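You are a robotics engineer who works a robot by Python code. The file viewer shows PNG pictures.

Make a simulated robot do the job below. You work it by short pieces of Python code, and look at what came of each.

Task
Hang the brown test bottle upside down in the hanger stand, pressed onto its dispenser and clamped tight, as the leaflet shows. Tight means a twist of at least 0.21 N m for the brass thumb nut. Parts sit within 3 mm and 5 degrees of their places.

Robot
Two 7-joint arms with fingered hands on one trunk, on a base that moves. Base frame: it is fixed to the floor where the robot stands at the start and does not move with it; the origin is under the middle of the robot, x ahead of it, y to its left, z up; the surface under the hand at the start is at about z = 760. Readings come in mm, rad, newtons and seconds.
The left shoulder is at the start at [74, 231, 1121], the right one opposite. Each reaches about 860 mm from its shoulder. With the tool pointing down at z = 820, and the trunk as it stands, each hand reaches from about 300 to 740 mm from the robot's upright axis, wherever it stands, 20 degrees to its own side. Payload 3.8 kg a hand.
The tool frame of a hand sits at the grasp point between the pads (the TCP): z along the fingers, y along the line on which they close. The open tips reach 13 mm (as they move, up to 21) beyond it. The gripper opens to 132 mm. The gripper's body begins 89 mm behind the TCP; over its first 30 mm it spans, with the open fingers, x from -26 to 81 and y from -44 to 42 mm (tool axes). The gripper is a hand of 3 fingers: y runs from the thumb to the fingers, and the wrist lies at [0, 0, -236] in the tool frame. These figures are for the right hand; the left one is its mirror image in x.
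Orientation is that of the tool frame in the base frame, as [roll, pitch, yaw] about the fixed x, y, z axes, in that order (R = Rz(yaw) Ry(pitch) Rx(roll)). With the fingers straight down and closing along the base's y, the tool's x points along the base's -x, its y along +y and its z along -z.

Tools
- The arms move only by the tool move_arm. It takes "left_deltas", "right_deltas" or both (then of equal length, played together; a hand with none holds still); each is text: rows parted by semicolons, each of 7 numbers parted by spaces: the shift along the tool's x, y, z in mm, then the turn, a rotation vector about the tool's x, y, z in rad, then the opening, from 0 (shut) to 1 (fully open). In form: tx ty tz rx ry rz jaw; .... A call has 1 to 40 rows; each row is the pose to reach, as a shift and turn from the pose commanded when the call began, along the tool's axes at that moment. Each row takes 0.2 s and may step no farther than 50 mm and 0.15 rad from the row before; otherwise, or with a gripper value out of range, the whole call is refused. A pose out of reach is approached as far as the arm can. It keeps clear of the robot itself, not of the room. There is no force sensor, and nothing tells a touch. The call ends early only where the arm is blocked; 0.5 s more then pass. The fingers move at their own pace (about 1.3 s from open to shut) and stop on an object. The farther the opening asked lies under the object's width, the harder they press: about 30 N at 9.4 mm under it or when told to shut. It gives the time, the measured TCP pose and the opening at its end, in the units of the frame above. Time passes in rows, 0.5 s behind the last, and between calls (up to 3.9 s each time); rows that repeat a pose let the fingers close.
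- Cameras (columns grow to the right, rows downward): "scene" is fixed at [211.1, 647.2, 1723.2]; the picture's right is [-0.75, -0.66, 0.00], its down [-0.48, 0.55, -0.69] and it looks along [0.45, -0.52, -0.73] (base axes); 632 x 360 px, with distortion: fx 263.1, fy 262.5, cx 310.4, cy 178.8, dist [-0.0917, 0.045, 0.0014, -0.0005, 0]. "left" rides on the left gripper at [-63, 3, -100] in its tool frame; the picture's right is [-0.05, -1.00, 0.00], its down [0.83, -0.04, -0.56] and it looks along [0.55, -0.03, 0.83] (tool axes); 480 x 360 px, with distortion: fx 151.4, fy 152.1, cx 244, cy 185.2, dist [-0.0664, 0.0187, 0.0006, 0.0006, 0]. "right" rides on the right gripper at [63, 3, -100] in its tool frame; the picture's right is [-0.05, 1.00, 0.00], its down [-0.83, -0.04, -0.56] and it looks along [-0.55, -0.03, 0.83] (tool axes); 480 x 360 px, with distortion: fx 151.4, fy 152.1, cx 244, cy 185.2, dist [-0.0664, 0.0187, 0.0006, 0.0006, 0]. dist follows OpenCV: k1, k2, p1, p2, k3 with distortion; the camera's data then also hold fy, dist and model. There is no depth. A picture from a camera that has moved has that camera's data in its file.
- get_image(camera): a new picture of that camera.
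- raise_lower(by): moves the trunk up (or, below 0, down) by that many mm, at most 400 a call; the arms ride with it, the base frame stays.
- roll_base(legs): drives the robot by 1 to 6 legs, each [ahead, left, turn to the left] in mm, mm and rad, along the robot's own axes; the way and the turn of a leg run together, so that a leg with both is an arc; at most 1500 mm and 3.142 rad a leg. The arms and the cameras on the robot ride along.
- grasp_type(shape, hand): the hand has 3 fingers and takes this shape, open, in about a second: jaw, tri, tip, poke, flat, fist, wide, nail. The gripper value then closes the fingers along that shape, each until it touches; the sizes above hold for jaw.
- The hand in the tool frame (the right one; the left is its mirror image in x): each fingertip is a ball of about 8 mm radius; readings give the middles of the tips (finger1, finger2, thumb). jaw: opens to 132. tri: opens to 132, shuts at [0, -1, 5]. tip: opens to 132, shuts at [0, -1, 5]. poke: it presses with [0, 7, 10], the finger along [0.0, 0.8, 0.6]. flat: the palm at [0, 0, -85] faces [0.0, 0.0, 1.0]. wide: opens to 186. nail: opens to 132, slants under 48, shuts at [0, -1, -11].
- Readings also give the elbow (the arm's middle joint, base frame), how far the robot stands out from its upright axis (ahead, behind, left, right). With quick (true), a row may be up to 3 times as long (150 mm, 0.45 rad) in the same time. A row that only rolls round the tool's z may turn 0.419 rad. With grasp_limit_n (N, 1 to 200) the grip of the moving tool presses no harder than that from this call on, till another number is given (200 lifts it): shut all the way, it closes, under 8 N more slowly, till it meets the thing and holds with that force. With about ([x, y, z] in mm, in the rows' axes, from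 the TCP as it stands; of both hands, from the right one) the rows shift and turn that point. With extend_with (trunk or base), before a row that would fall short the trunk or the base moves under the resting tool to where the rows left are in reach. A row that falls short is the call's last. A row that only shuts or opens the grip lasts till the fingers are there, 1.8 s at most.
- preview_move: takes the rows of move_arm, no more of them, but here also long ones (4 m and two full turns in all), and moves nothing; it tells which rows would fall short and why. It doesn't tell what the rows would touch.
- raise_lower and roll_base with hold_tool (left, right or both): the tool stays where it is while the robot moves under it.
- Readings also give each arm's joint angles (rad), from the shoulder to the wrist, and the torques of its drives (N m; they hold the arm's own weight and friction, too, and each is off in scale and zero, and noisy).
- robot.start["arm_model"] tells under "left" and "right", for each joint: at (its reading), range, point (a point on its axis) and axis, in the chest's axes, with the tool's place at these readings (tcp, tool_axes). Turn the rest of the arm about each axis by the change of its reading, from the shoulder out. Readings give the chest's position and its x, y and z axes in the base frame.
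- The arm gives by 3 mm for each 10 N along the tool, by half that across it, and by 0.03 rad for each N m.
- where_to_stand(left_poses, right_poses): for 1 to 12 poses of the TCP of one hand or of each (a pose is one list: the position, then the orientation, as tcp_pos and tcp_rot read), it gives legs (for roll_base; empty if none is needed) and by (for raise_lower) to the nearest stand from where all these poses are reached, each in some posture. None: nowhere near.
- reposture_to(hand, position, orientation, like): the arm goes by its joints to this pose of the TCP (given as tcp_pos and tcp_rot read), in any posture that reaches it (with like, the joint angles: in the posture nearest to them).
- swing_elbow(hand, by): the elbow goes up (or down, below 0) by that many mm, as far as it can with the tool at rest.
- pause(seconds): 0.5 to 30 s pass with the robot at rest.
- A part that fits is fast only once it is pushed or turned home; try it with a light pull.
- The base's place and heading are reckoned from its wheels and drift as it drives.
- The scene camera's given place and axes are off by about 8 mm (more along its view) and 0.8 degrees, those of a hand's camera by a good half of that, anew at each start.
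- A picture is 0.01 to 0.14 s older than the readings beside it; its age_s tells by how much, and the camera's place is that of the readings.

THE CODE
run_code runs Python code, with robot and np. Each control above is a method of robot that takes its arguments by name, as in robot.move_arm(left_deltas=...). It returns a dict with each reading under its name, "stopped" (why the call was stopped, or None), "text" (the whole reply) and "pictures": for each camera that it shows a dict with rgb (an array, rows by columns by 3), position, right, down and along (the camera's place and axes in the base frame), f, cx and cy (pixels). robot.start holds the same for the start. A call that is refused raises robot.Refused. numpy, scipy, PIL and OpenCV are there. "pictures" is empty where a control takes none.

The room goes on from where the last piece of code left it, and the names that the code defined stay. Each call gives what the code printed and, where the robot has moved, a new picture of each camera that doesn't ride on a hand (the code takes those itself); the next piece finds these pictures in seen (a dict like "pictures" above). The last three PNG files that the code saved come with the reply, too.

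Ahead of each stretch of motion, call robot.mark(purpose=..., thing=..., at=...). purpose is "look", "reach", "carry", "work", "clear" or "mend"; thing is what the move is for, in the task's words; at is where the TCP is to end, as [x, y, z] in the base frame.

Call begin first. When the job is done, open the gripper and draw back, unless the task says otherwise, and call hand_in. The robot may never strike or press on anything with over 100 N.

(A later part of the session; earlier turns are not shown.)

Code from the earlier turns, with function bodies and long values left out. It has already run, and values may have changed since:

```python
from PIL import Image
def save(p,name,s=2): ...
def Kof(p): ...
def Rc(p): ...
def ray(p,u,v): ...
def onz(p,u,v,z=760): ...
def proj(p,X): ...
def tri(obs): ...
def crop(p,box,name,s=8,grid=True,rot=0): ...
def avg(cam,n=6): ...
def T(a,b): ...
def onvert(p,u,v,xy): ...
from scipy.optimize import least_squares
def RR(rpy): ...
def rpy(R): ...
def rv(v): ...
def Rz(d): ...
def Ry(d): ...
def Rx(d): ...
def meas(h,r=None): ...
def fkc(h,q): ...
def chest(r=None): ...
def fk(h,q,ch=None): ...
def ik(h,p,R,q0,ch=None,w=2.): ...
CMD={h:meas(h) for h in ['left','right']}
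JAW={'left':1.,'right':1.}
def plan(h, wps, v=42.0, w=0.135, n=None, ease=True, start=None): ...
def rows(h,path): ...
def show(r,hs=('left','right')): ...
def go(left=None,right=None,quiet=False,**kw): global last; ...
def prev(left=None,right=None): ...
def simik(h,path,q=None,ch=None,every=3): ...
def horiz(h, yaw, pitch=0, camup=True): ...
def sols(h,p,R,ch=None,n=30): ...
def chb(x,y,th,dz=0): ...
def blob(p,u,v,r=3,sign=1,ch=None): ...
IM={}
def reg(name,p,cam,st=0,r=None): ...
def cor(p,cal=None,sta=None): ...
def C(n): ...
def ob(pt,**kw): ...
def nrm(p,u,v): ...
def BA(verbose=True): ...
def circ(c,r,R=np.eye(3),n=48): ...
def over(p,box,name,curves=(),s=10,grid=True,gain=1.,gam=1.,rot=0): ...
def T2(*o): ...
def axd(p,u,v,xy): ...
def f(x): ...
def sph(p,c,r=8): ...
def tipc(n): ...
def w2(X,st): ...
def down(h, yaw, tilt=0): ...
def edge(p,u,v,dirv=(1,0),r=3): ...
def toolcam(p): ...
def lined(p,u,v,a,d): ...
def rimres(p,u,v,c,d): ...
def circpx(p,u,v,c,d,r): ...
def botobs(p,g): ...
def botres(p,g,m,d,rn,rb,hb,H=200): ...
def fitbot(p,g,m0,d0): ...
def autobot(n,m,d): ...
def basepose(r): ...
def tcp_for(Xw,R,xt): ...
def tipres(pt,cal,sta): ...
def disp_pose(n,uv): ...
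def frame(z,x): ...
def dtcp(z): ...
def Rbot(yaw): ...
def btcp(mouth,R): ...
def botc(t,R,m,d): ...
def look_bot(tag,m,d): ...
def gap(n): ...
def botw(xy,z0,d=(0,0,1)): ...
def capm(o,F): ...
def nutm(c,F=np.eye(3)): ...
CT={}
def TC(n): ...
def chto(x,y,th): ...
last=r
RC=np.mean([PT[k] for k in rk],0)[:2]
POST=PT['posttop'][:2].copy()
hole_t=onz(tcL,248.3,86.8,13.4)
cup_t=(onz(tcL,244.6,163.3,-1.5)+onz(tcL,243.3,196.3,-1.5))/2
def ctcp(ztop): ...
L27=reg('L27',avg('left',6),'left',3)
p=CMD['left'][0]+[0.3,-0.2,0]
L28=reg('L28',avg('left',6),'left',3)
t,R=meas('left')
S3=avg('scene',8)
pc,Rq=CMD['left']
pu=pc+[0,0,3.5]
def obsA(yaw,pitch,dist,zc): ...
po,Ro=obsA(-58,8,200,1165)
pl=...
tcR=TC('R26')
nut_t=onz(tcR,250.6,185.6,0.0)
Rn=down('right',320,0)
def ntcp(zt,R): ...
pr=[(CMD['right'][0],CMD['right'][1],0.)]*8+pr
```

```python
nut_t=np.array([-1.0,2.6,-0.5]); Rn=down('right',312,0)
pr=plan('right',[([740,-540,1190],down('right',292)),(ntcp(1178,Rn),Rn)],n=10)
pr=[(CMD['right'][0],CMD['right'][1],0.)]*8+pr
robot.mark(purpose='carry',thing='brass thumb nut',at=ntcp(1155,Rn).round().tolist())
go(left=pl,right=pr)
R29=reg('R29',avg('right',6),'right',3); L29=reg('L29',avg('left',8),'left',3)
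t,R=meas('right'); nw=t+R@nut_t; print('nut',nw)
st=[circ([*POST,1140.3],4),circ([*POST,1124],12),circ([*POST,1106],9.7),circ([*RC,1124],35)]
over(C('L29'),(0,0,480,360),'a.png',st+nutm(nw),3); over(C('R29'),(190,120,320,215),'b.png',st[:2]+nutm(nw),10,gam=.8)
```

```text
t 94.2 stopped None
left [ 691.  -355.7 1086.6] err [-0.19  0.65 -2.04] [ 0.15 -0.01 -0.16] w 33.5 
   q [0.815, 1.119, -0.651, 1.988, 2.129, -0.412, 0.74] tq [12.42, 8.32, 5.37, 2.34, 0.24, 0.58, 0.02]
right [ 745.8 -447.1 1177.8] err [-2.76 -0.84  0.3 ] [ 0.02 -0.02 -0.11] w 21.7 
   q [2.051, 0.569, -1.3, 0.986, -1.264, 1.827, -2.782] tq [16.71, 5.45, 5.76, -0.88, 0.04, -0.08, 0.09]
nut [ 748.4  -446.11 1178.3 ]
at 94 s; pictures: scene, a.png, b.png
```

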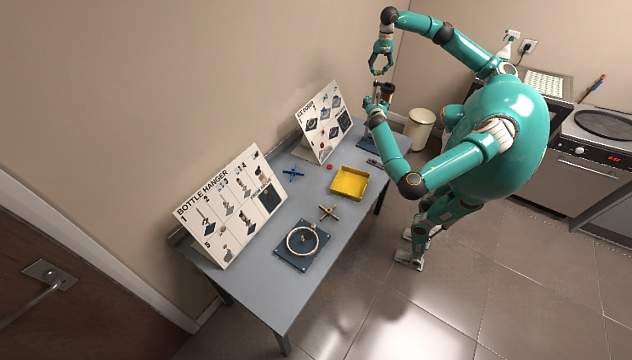

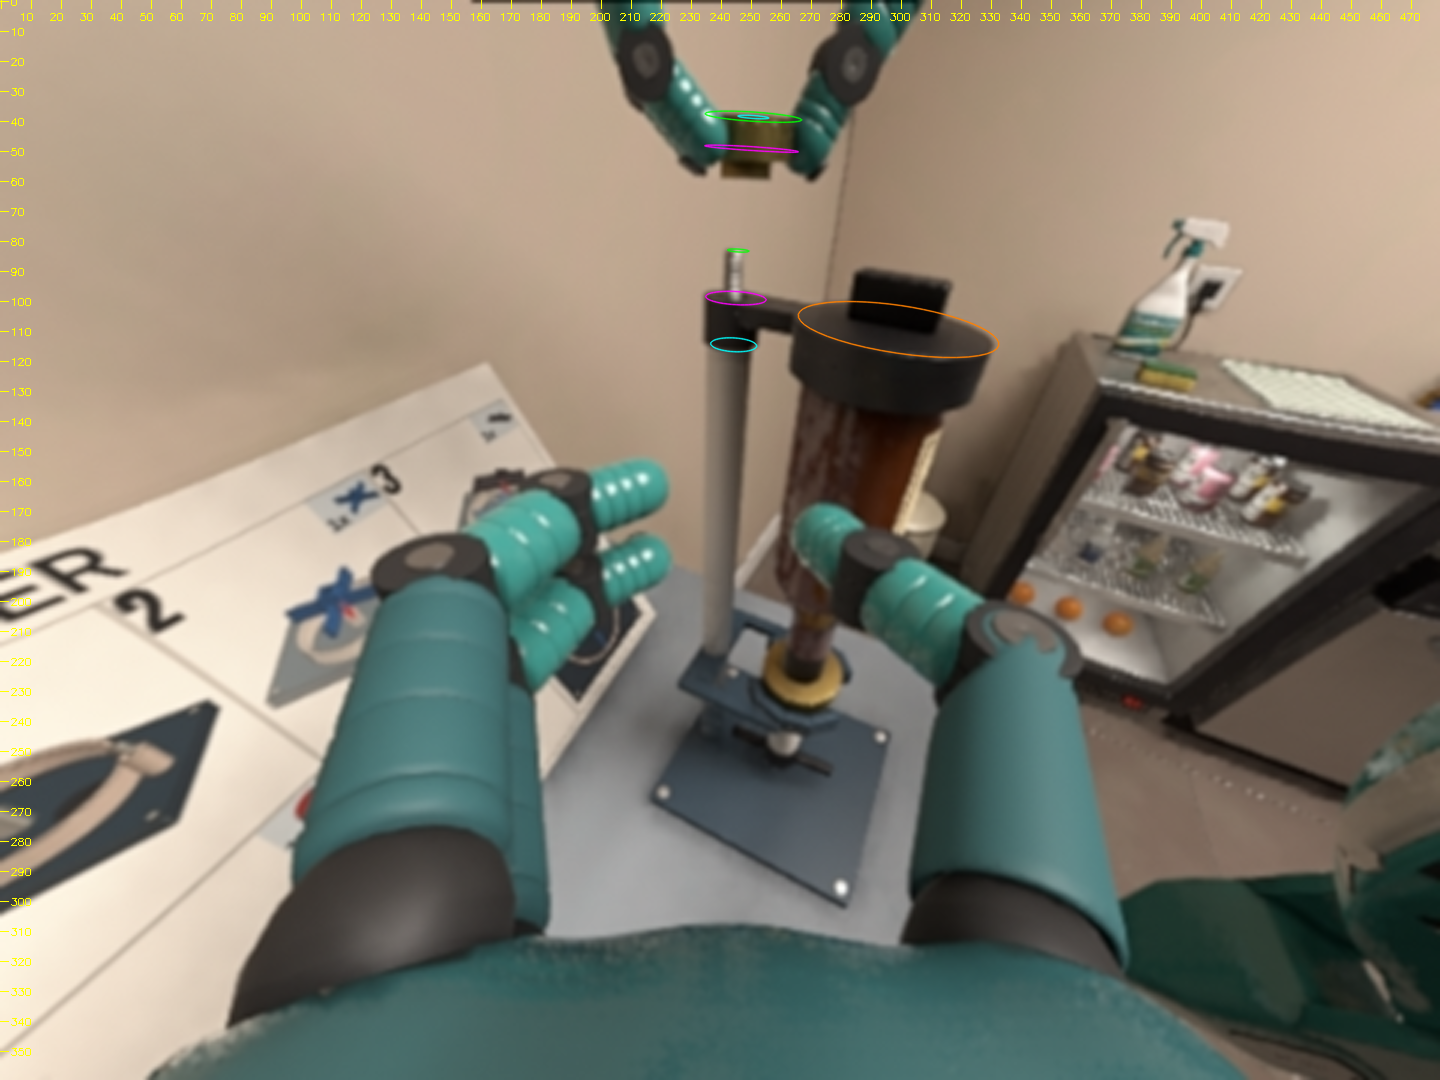

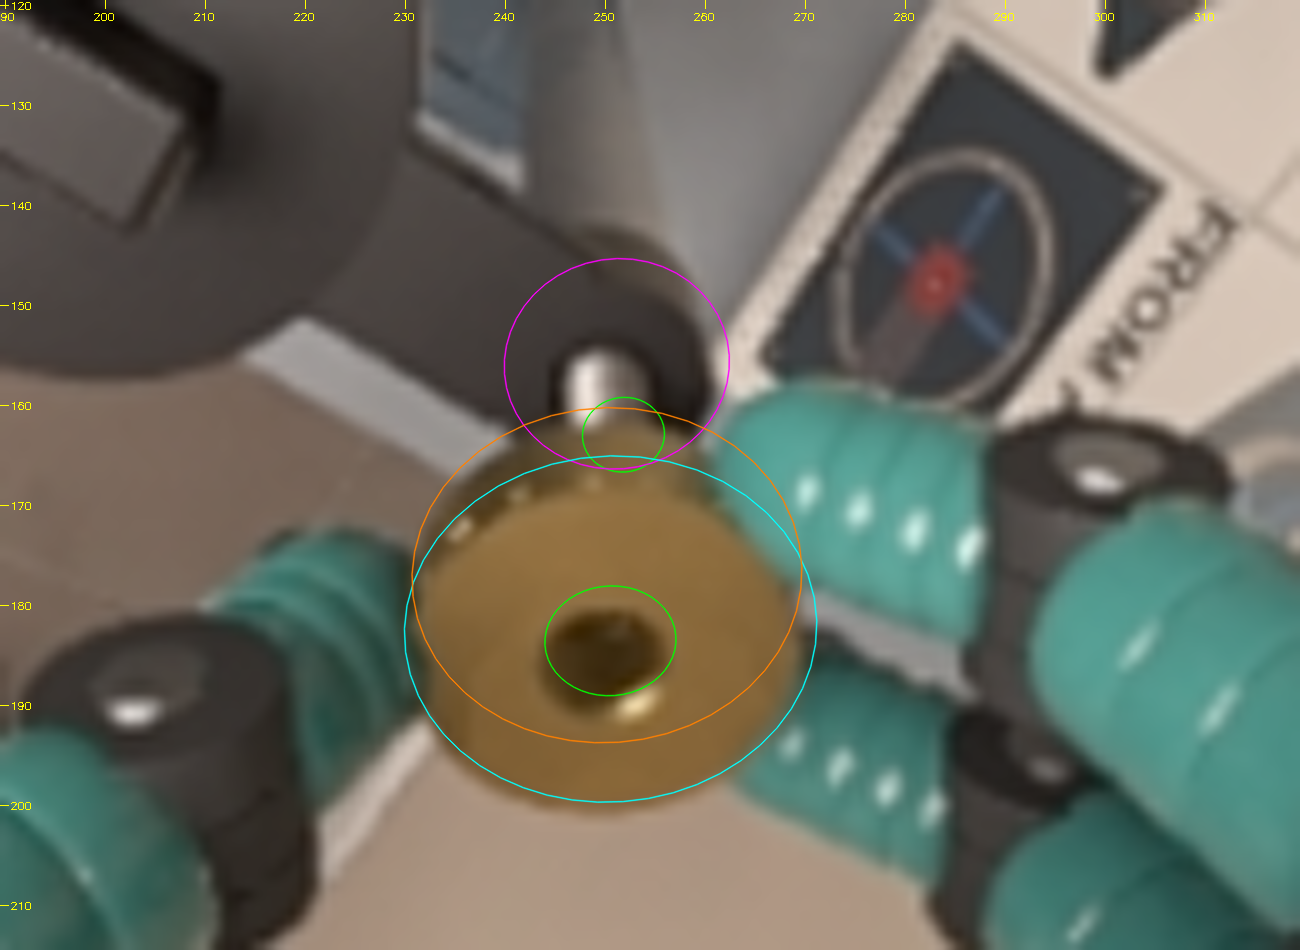

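```python
over(L29,(215,25,290,125),'a.png',[],14,gam=.7)
pl_=C('L29')
def zat(u,v,xy=None,p=None): return onvert(p or pl_,u,v,POST if xy is None else xy)
def lat(u,v,p=None):
    o,d=ray(p or pl_,u,v); d2=d[:2]/np.linalg.norm(d[:2]); w=POST-o[:2]; return d2[0]*w[1]-d2[1]*w[0]
for nm,uv in dict(hubL=(240.2,56.5),hubR=(256.6,57),studL=(241.2,88),studR=(248.6,88),postL=(235.3,130),postR=(249.3,130)).items():
    e=edge(L29,*uv,r=2); print(nm,np.round(e,1),round(lat(*e),2))
for nm,uv in dict(nuttop=(250,38.5),hubbot=(248,59.3),studtop=(245,82.7)).items():
    e=edge(L29,*uv,(0,1),r=2); print(nm,np.round(e,1),zat(*e))
```

```text
hubL [239.8  56.5] -7.16
hubR [256.2  57. ] 9.86
studL [241.  88.] -4.8
studR [247.6  88. ] 2.79
postL [234.9 130. ] -11.12
postR [249.1 130. ] 8.02
nuttop [250.   37.7] [ 749.18 -446.45 1178.8 ]
hubbot [248.   58.9] [ 749.91 -446.02 1162.13]
studtop [245.  83.] [ 751.56 -445.02 1140.12]
at 94 s; pictures: a.png
```

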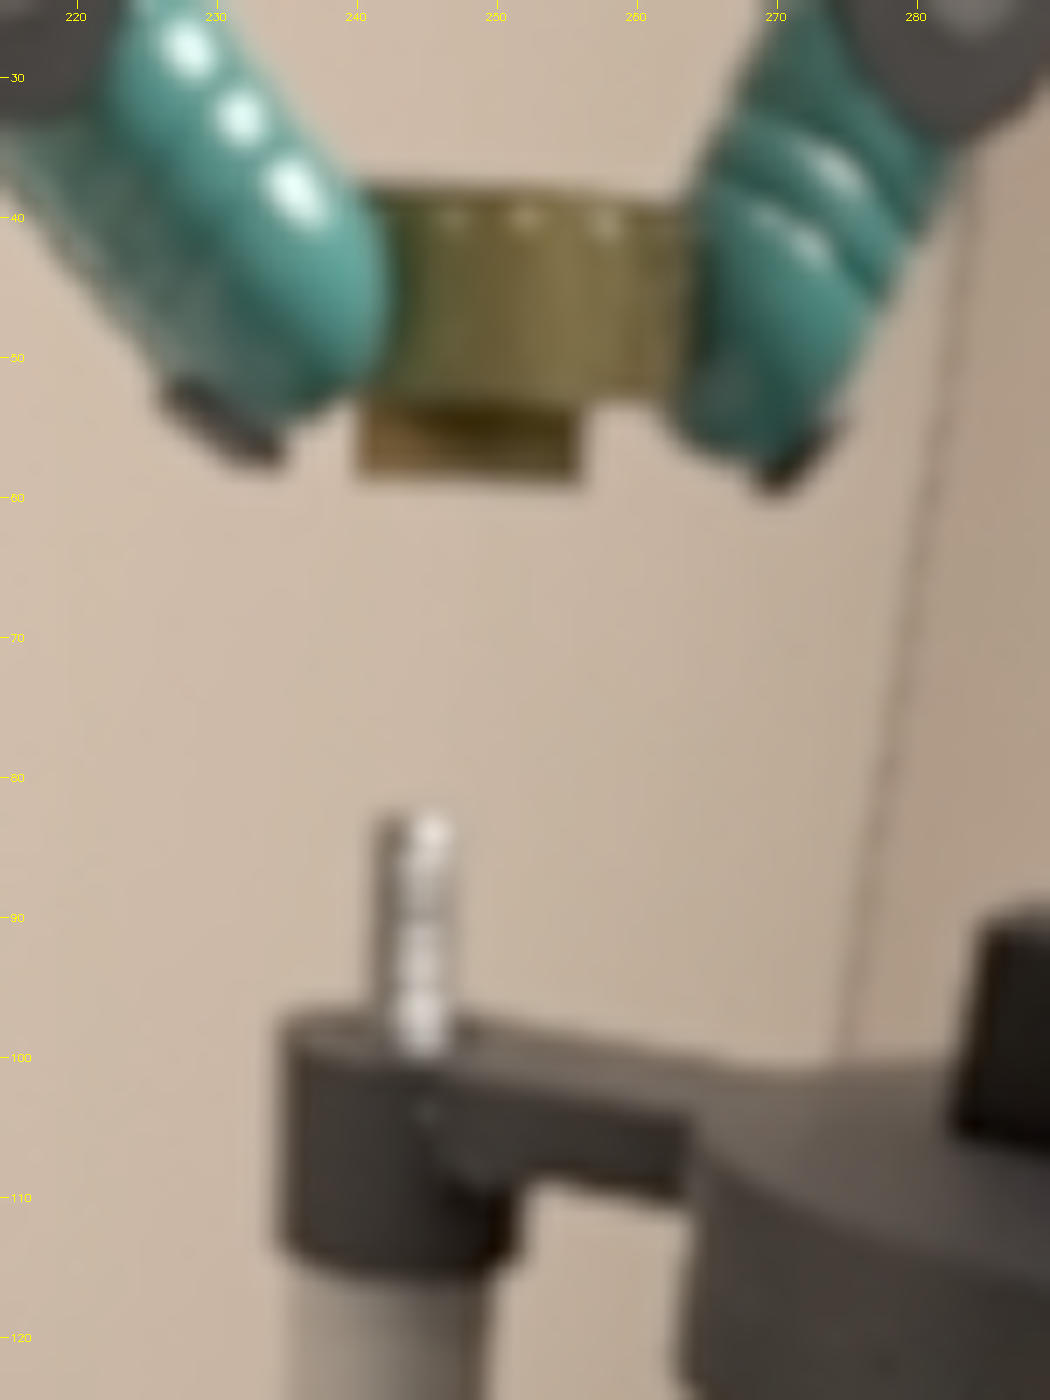

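```python
tcR=TC('R29'); t,R=R29['tcp']
over(R29,(232,140,270,170),'a.png',[],30,gam=.55)
zb=t[2]-1124
def fitc(p,pts,z):
    E=[onz(p,*uv,z) for uv in pts]; s=least_squares(lambda x:[np.linalg.norm(c[:2]-x[:2])-x[2] for c in E],[0,0,10]); return s.x,s.fun
pts=[edge(R29,u,v,(u-250,v-185.5),r=1.5) for u,v in [(269.7,185),(266,194.5),(258,199.8),(250,201),(242,199.6),(235,194)]]
print('nut rim',fitc(tcR,pts,-0.3),'hole',onz(tcR,250,185.6,-0.3))
print('boss',onz(tcR,*edge(R29,261,158,r=1.5),zb),onz(tcR,*edge(R29,249.7,153.8,(0,1),r=1.5),zb),onz(tcR,249.7,158.2,zb))
print('model stud in tool',R.T@(np.r_[POST,1124]-t))
```

```text
nut rim (array([-2.42,  2.06, 15.17]), array([ 0.08, -0.12, -0.05,  0.1 ,  0.06, -0.07])) hole [-2.19  2.09 -0.3 ]
boss [-3.93 16.15 53.8 ] [ 0.5   3.75 53.8 ] [-3.52  3.62 53.8 ]
model stud in tool [-2.21  5.2  53.8 ]
at 94 s; pictures: a.png
```

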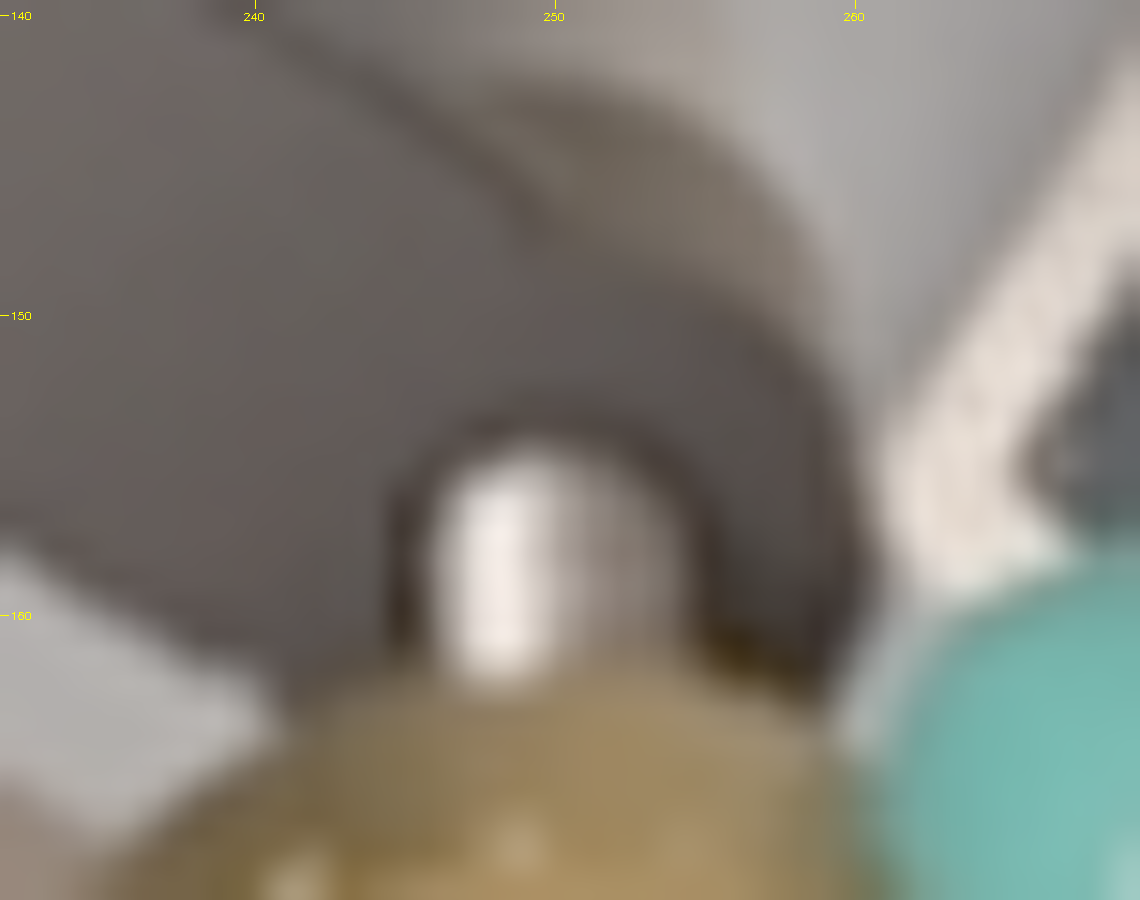

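```python
p=CMD['right'][0]+[2.1,0.9,0]
go(right=plan('right',[(p-[0,0,8],None),(p-[0,0,19],None)],v=7))
def look_nut(tag,n=6):
    reg('R'+tag,avg('right',n),'right',3); reg('L'+tag,avg('left',n),'left',3)
    a=over(IM['L'+tag],(215,40,280,120),None,[],11,gam=.7); b=over(IM['R'+tag],(205,135,295,215),None,[],11,gam=.7)
    Image.fromarray(np.hstack([a,b])).save('a.png')
look_nut('30')
pl_=C('L30')
for nm,uv in dict(hubL=(238,77),hubR=(252.6,77.5),studL=(241.2,88),studR=(247.6,88),postL=(235.3,130),postR=(249.3,130)).items():
    e=edge(IM['L30'],*uv,r=2); print(nm,np.round(e,1),round(lat(*e),2))
```

```text
t 95.4 stopped None
right [ 750.  -446.9 1158.5] err [-0.66 -1.54  0.  ] [ 0.02 -0.02 -0.11] w 21.7 
   q [2.023, 0.569, -1.307, 1.007, -1.276, 1.798, -2.773] tq [16.66, 6.14, 5.97, -0.57, 0.06, -0.04, 0.04]
hubL [236.6  77. ] -10.0
hubR [251.3  77.5] 6.28
studL [241.  88.] -4.72
studR [247.1  88. ] 2.28
postL [234.9 130. ] -11.04
postR [248.9 130. ] 7.81
at 95 s; pictures: scene, a.png
```

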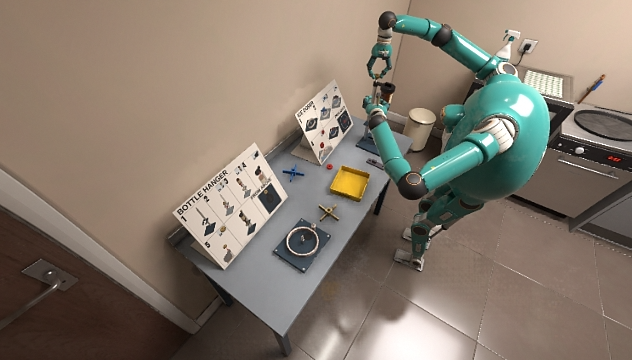

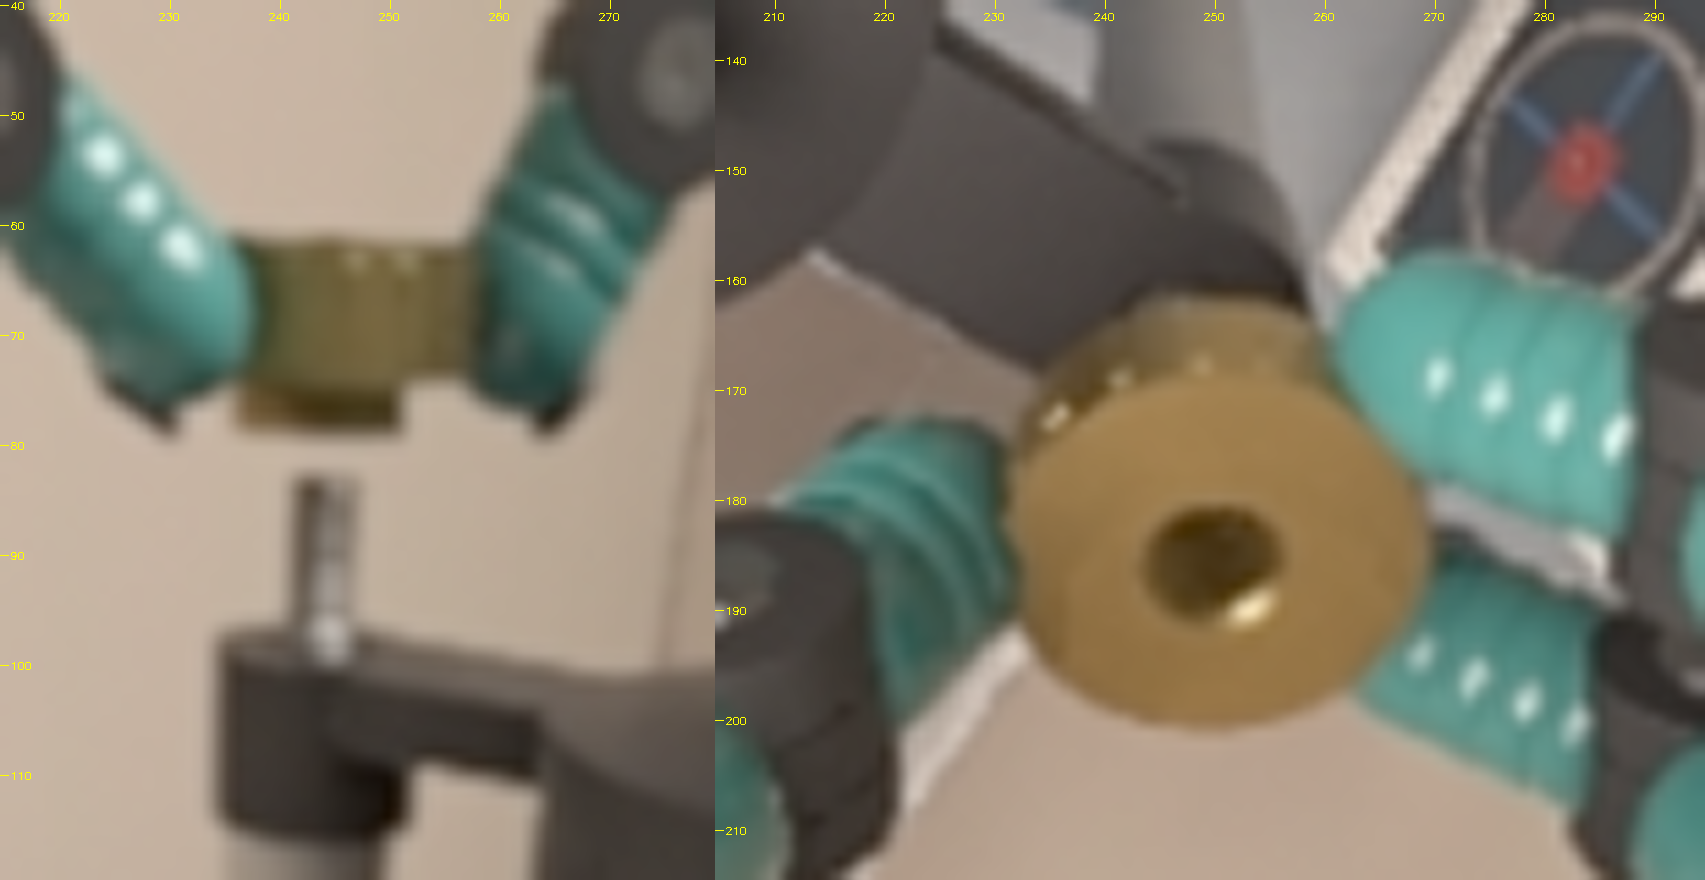

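```python
a=onz(TC('R29'),*edge(R29,251,142.3,(0,1),r=2),R29['tcp'][0][2]-1107); b=onz(TC('R30'),*edge(IM['R30'],248,147.3,(0,1),r=2),IM['R30']['tcp'][0][2]-1107); print(a,b)
dx=-0.75+(b[0]-a[0]); print('stud minus nut, tool x',dx)
corr=-0.7*np.array([.85,.53,0])+Rn[:,0]*np.clip(dx,-1,1)*0.7
p=CMD['right'][0]+corr
robot.mark(purpose='work',thing='brass thumb nut',at=(p-[0,0,18]).round().tolist())
go(right=plan('right',[(p-[0,0,1],None),(p-[0,0,8],None)],v=3))
look_nut('31')
```

```text
[ 8.34  6.05 70.8 ] [ 9.71  2.23 51.5 ]
stud minus nut, tool x 0.6254842482514817
t 96.6 stopped None
right [ 750.  -444.6 1154.8] err [0.22 0.8  4.3 ] [ 0.06 -0.07 -0.11] w 21.9 
   q [2.028, 0.572, -1.34, 1.023, -1.253, 1.77, -2.77] tq [14.46, 4.22, 4.57, -0.8, 0.15, 0.18, 0.05]
at 97 s; pictures: scene, a.png
```

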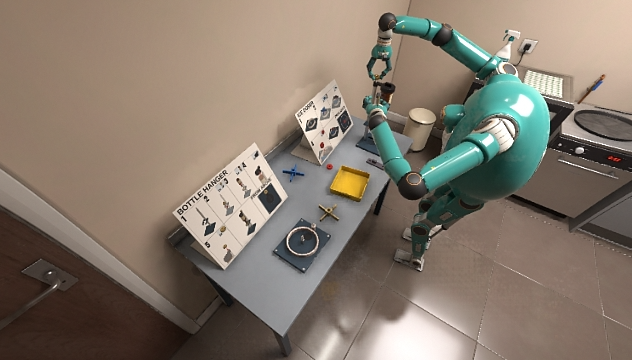

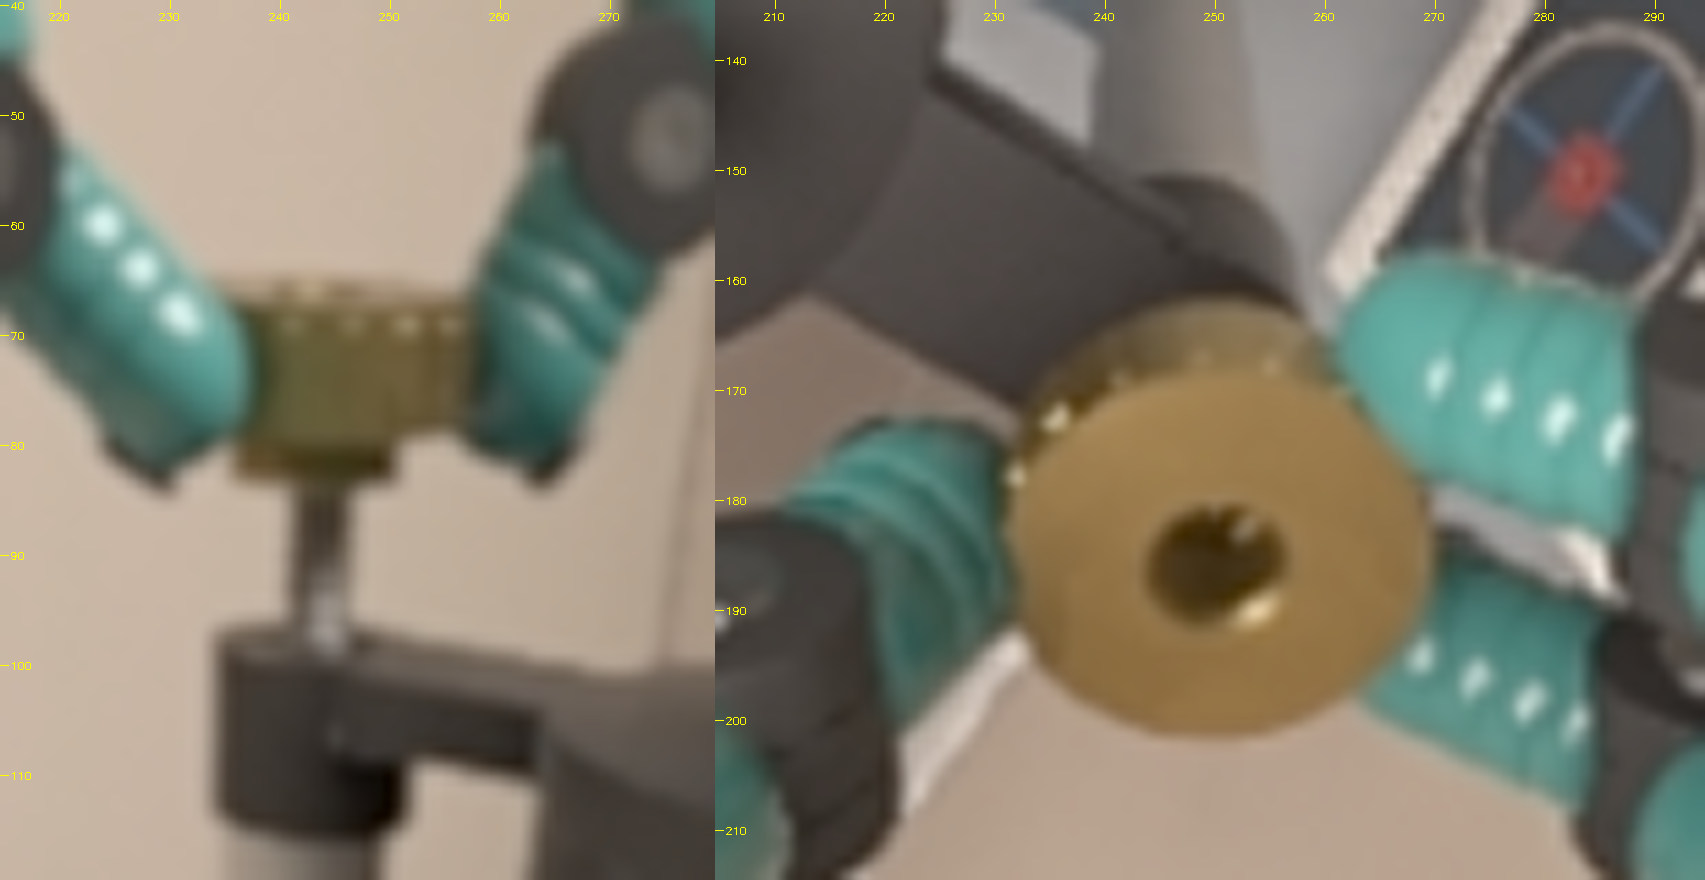

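```python
b=onz(TC('R31'),*edge(IM['R31'],248,150.7,(0,1),r=2),IM['R31']['tcp'][0][2]-1107); print('stud minus nut, tool x',-0.75+b[0]-a[0])
PIV=np.array([-0.7,2.3,0])
def turn(ang,dz=0.,jaw=0.,step=0.40,shift=np.zeros(3),jaws=None,**kw):
    # roll about the nut's axis; ang>0 is clockwise from above; dz>0 goes down
    global last
    p0,R0_=CMD['right']; n=int(np.ceil(abs(ang)/step+0.7))
    sp=np.ones(n)
    if n>2: sp[0]=.65; sp[-1]=.65
    s=np.cumsum(sp)/sp.sum(); d=R0_.T@(np.array(shift)+[0,0,-dz])
    txt='; '.join('%.2f %.2f %.2f 0 0 %.4f %.3f'%(*(d*k),ang*k,jaw) for k in s)
    r=robot.move_arm(right_deltas=txt,about=PIV.tolist(),**kw); last=r
    R1_=R0_@rv([0,0,ang]); CMD['right']=(p0+R0_@(PIV+d)-R1_@PIV,R1_); JAW['right']=jaw
    if r['stopped']: print('STOPPED',r['text'])
    show(r,['right']); t,R=meas('right'); print('   pivot',t+R@PIV,'cmd',CMD['right'][0]+R1_@PIV); return r
try:
    turn(2.6,dz=0.0,shift=-0.7*np.array([.85,.53,0]),step=0.33)
    look_nut('32')
except robot.Refused as e: print('refused',e)
```

```text
stud minus nut, tool x -1.4632705193940438
t 98.7 stopped None
right [ 752.3 -443.8 1150.5] err [-0.4  -1.04  0.  ] [-0.38  0.06 -0.05] w 21.9 
   q [2.121, 0.567, -1.564, 0.998, -1.082, 1.672, -0.227] tq [17.65, 4.92, 6.24, -1.19, 0.77, -0.34, 0.04]
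   pivot [ 750.96 -445.79 1150.51] cmd [ 751.36 -444.76 1150.5 ]
at 99 s; pictures: scene, a.png
```

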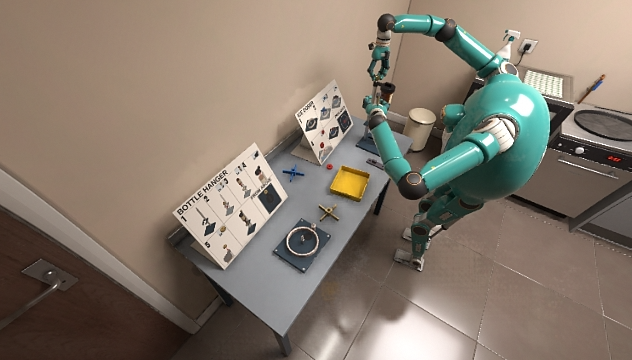

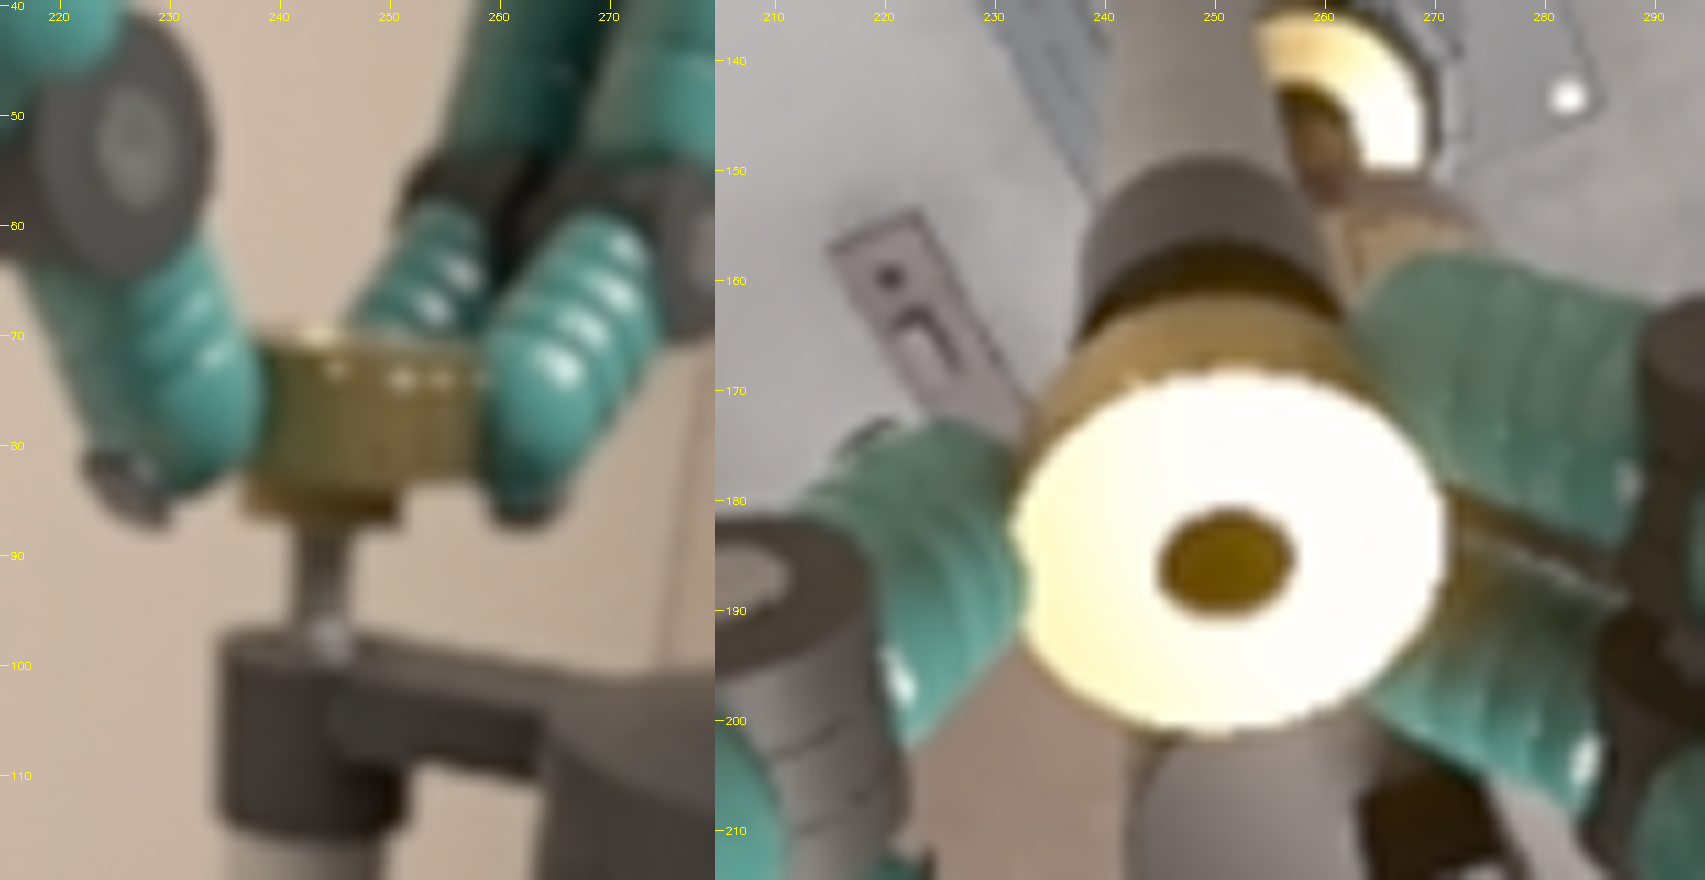

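```python
p,Rq=CMD['right']
go(right=plan('right',[(p+[-0.2,-0.5,-5],None)],v=3))
look_nut('33')
```

```text
t 99.8 stopped None
right [ 751.8 -443.4 1146.1] err [-0.7  -0.14  0.6 ] [-0.29 -0.03  0.01] w 21.9 
   q [2.114, 0.571, -1.566, 1.012, -1.086, 1.66, -0.222] tq [16.12, 4.92, 6.18, -1.1, 0.52, -0.37, 0.07]
at 100 s; pictures: scene, a.png
```

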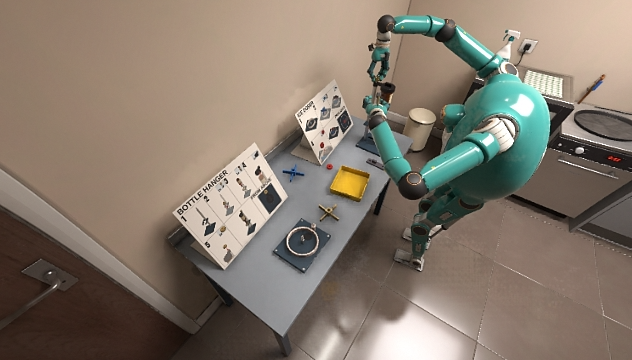

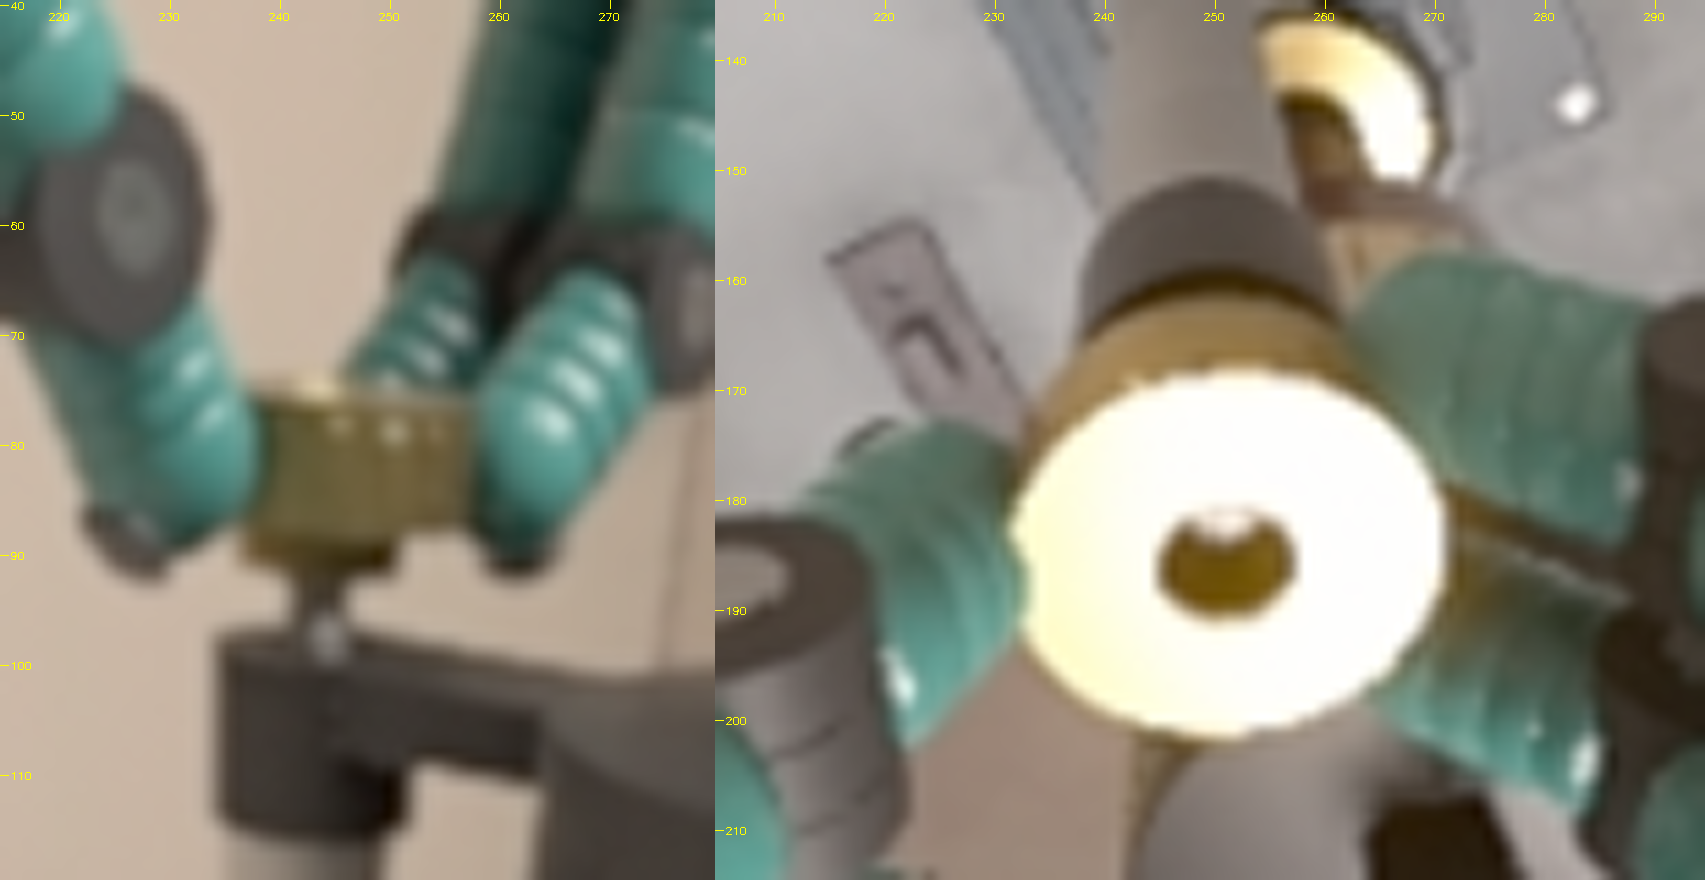

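```python
p,Rq=CMD['right']
go(right=plan('right',[(p+[0,0,-5],None)],v=3))
look_nut('34')
```

```text
t 100.7 stopped None
right [ 752.2 -443.9 1143. ] err [-0.3  -0.64  2.5 ] [-0.29 -0.03  0.01] w 21.9 
   q [2.108, 0.572, -1.566, 1.018, -1.087, 1.655, -0.22] tq [14.81, 4.09, 5.65, -0.41, 0.73, -0.36, 0.08]
at 101 s; pictures: scene, a.png
```

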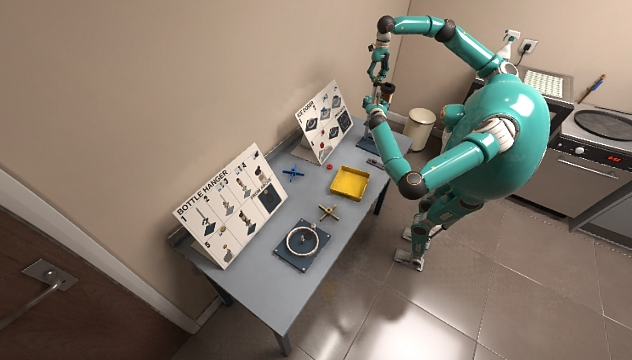

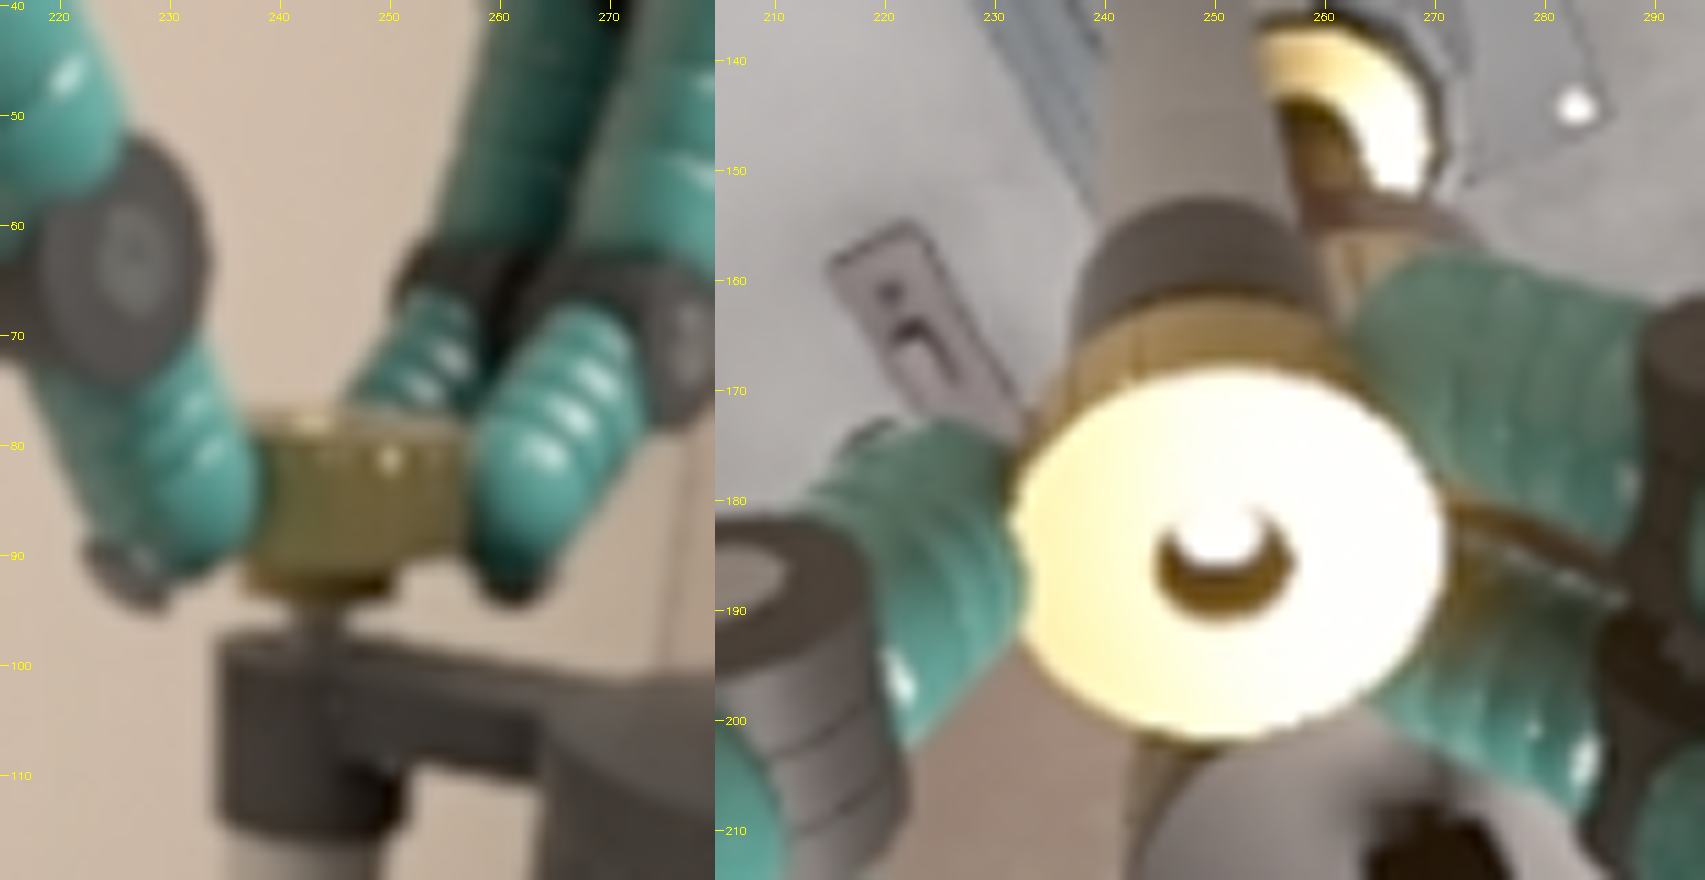

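```python
vL=POST-C('L34')['position'][:2]; vL/=np.linalg.norm(vL)
def nutz(tag,guess):
    n='L'+tag; p=C(n)
    e1=edge(IM[n],238.3,guess,(0,1),r=2.2); e2=edge(IM[n],249,guess+.3,(0,1),r=2.2)
    top=edge(IM[n],238,96.7,(0,1),r=1.5); bb=edge(IM[n],242,115.5,(0,1),r=2)
    print('hub rows',np.round([e1[1],e2[1]],2),'z',[round(onvert(p,*e,POST-vL*6)[2],2) for e in (e1,e2)],'boss far top',round(top[1],2),round(onvert(p,*top,POST+vL*10)[2],2),'boss bottom',round(bb[1],2),round(onvert(p,*bb,POST-vL*12)[2],2))
nutz('34',94)
turn(3.1,dz=0.8,step=0.36)
look_nut('35'); nutz('35',95)
```

```text
hub rows [94.  94.4] z [np.float64(1130.34), np.float64(1130.55)] boss far top 96.6 1124.56 boss bottom 116.3 1107.54
t 103.1 stopped None
right [ 750.3 -447.9 1142.4] err [ 0.4  -0.59  2.7 ] [ 0.   -0.36 -0.17] w 22.2 
   q [2.327, 0.55, -2.023, 1.061, -0.703, 1.449, 2.751] tq [14.17, 3.43, 4.74, -1.19, 1.29, 0.17, 0.07]
   pivot [ 751.56 -445.85 1142.41] cmd [ 751.16 -445.26 1139.7 ]
hub rows [93.6 94.8] z [np.float64(1130.45), np.float64(1129.85)] boss far top 95.9 1125.05 boss bottom 116.2 1107.37
at 103 s; pictures: scene, a.png
```

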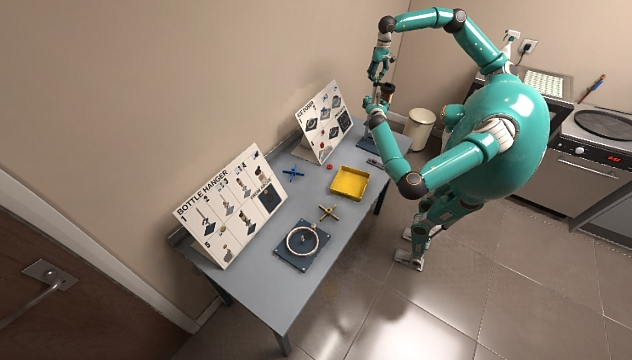

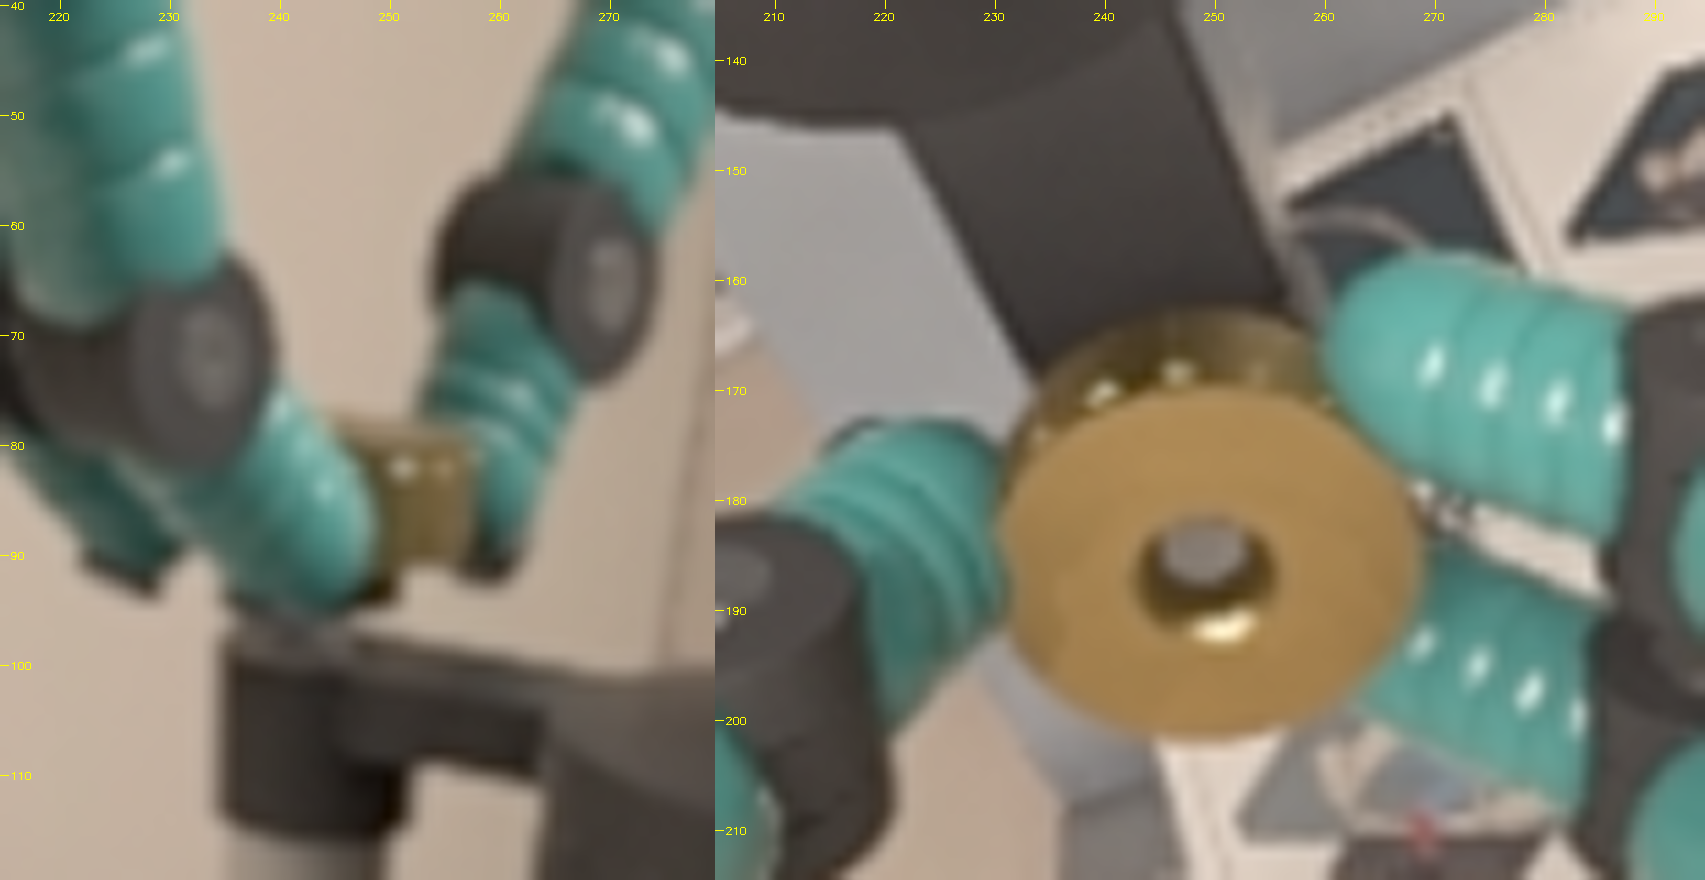

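```python
def stroke(back,fwd,z0,z1,shift=(0,0),lim=12,op=0.29,step=0.41):
    # open, wind back, shut, screw on; z0 and z1 are the pivot's heights at the grip and at the end
    global last
    p0,R0_=CMD['right']; zc=(p0+R0_@PIV)[2]; L=[]
    def row(dz,a,j): L.append('%.2f %.2f %.2f 0 0 %.4f %.3f'%(*(R0_.T@np.array([shift[0],shift[1],dz])),a,j))
    def prof(a):
        n=int(np.ceil(abs(a)/step+0.6)); sp=np.ones(n)
        if n>2: sp[0]=sp[-1]=.7
        return np.cumsum(sp)/sp.sum()
    L.append('0 0 0 0 0 0 %.3f'%op)
    for k in prof(back): row((z0-zc)*min(1,3*k),-back*k,op)
    row(z0-zc,-back,op); row(z0-zc,-back,0); row(z0-zc,-back,0)
    for k in prof(fwd): row(z0-zc+(z1-z0)*k,-back+fwd*k,0)
    r=robot.move_arm(right_deltas='; '.join(L),about=PIV.tolist(),grasp_limit_n=lim); last=r
    R1_=R0_@rv([0,0,fwd-back]); CMD['right']=(p0+R0_@PIV+[shift[0],shift[1],z1-zc]-R1_@PIV,R1_); JAW['right']=0
    if r['stopped']: print('STOPPED',r['text'])
    show(r,['right']); t,R=meas('right'); print('   pivot',t+R@PIV,'cmd',CMD['right'][0]+R1_@PIV,r['right_fingertips']); return r
stroke(5.6,5.6,1142.6,1141.4,shift=(0.2,-1.0))
look_nut('36'); nutz('36',96)
```

```text
t 112.6 stopped None
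right [ 750.6 -448.2 1141.6] err [0.5  0.11 0.2 ] [-0.24  0.12 -0.  ] w 21.4 
   q [2.318, 0.548, -2.016, 1.052, -0.709, 1.463, 2.744] tq [16.88, 6.99, 4.76, -4.61, -0.15, -0.19, 0.02]
   pivot [ 751.86 -446.15 1141.59] cmd [ 751.36 -446.26 1141.4 ] [[11.7, 18.8, 4.6], [-11.8, 19.6, 4.7], [0.5, -19.1, 3.4]]
hub rows [94.5 95.6] z [np.float64(1129.73), np.float64(1129.23)] boss far top 96.5 1124.59 boss bottom 116.2 1107.54
at 113 s; pictures: scene, a.png
```

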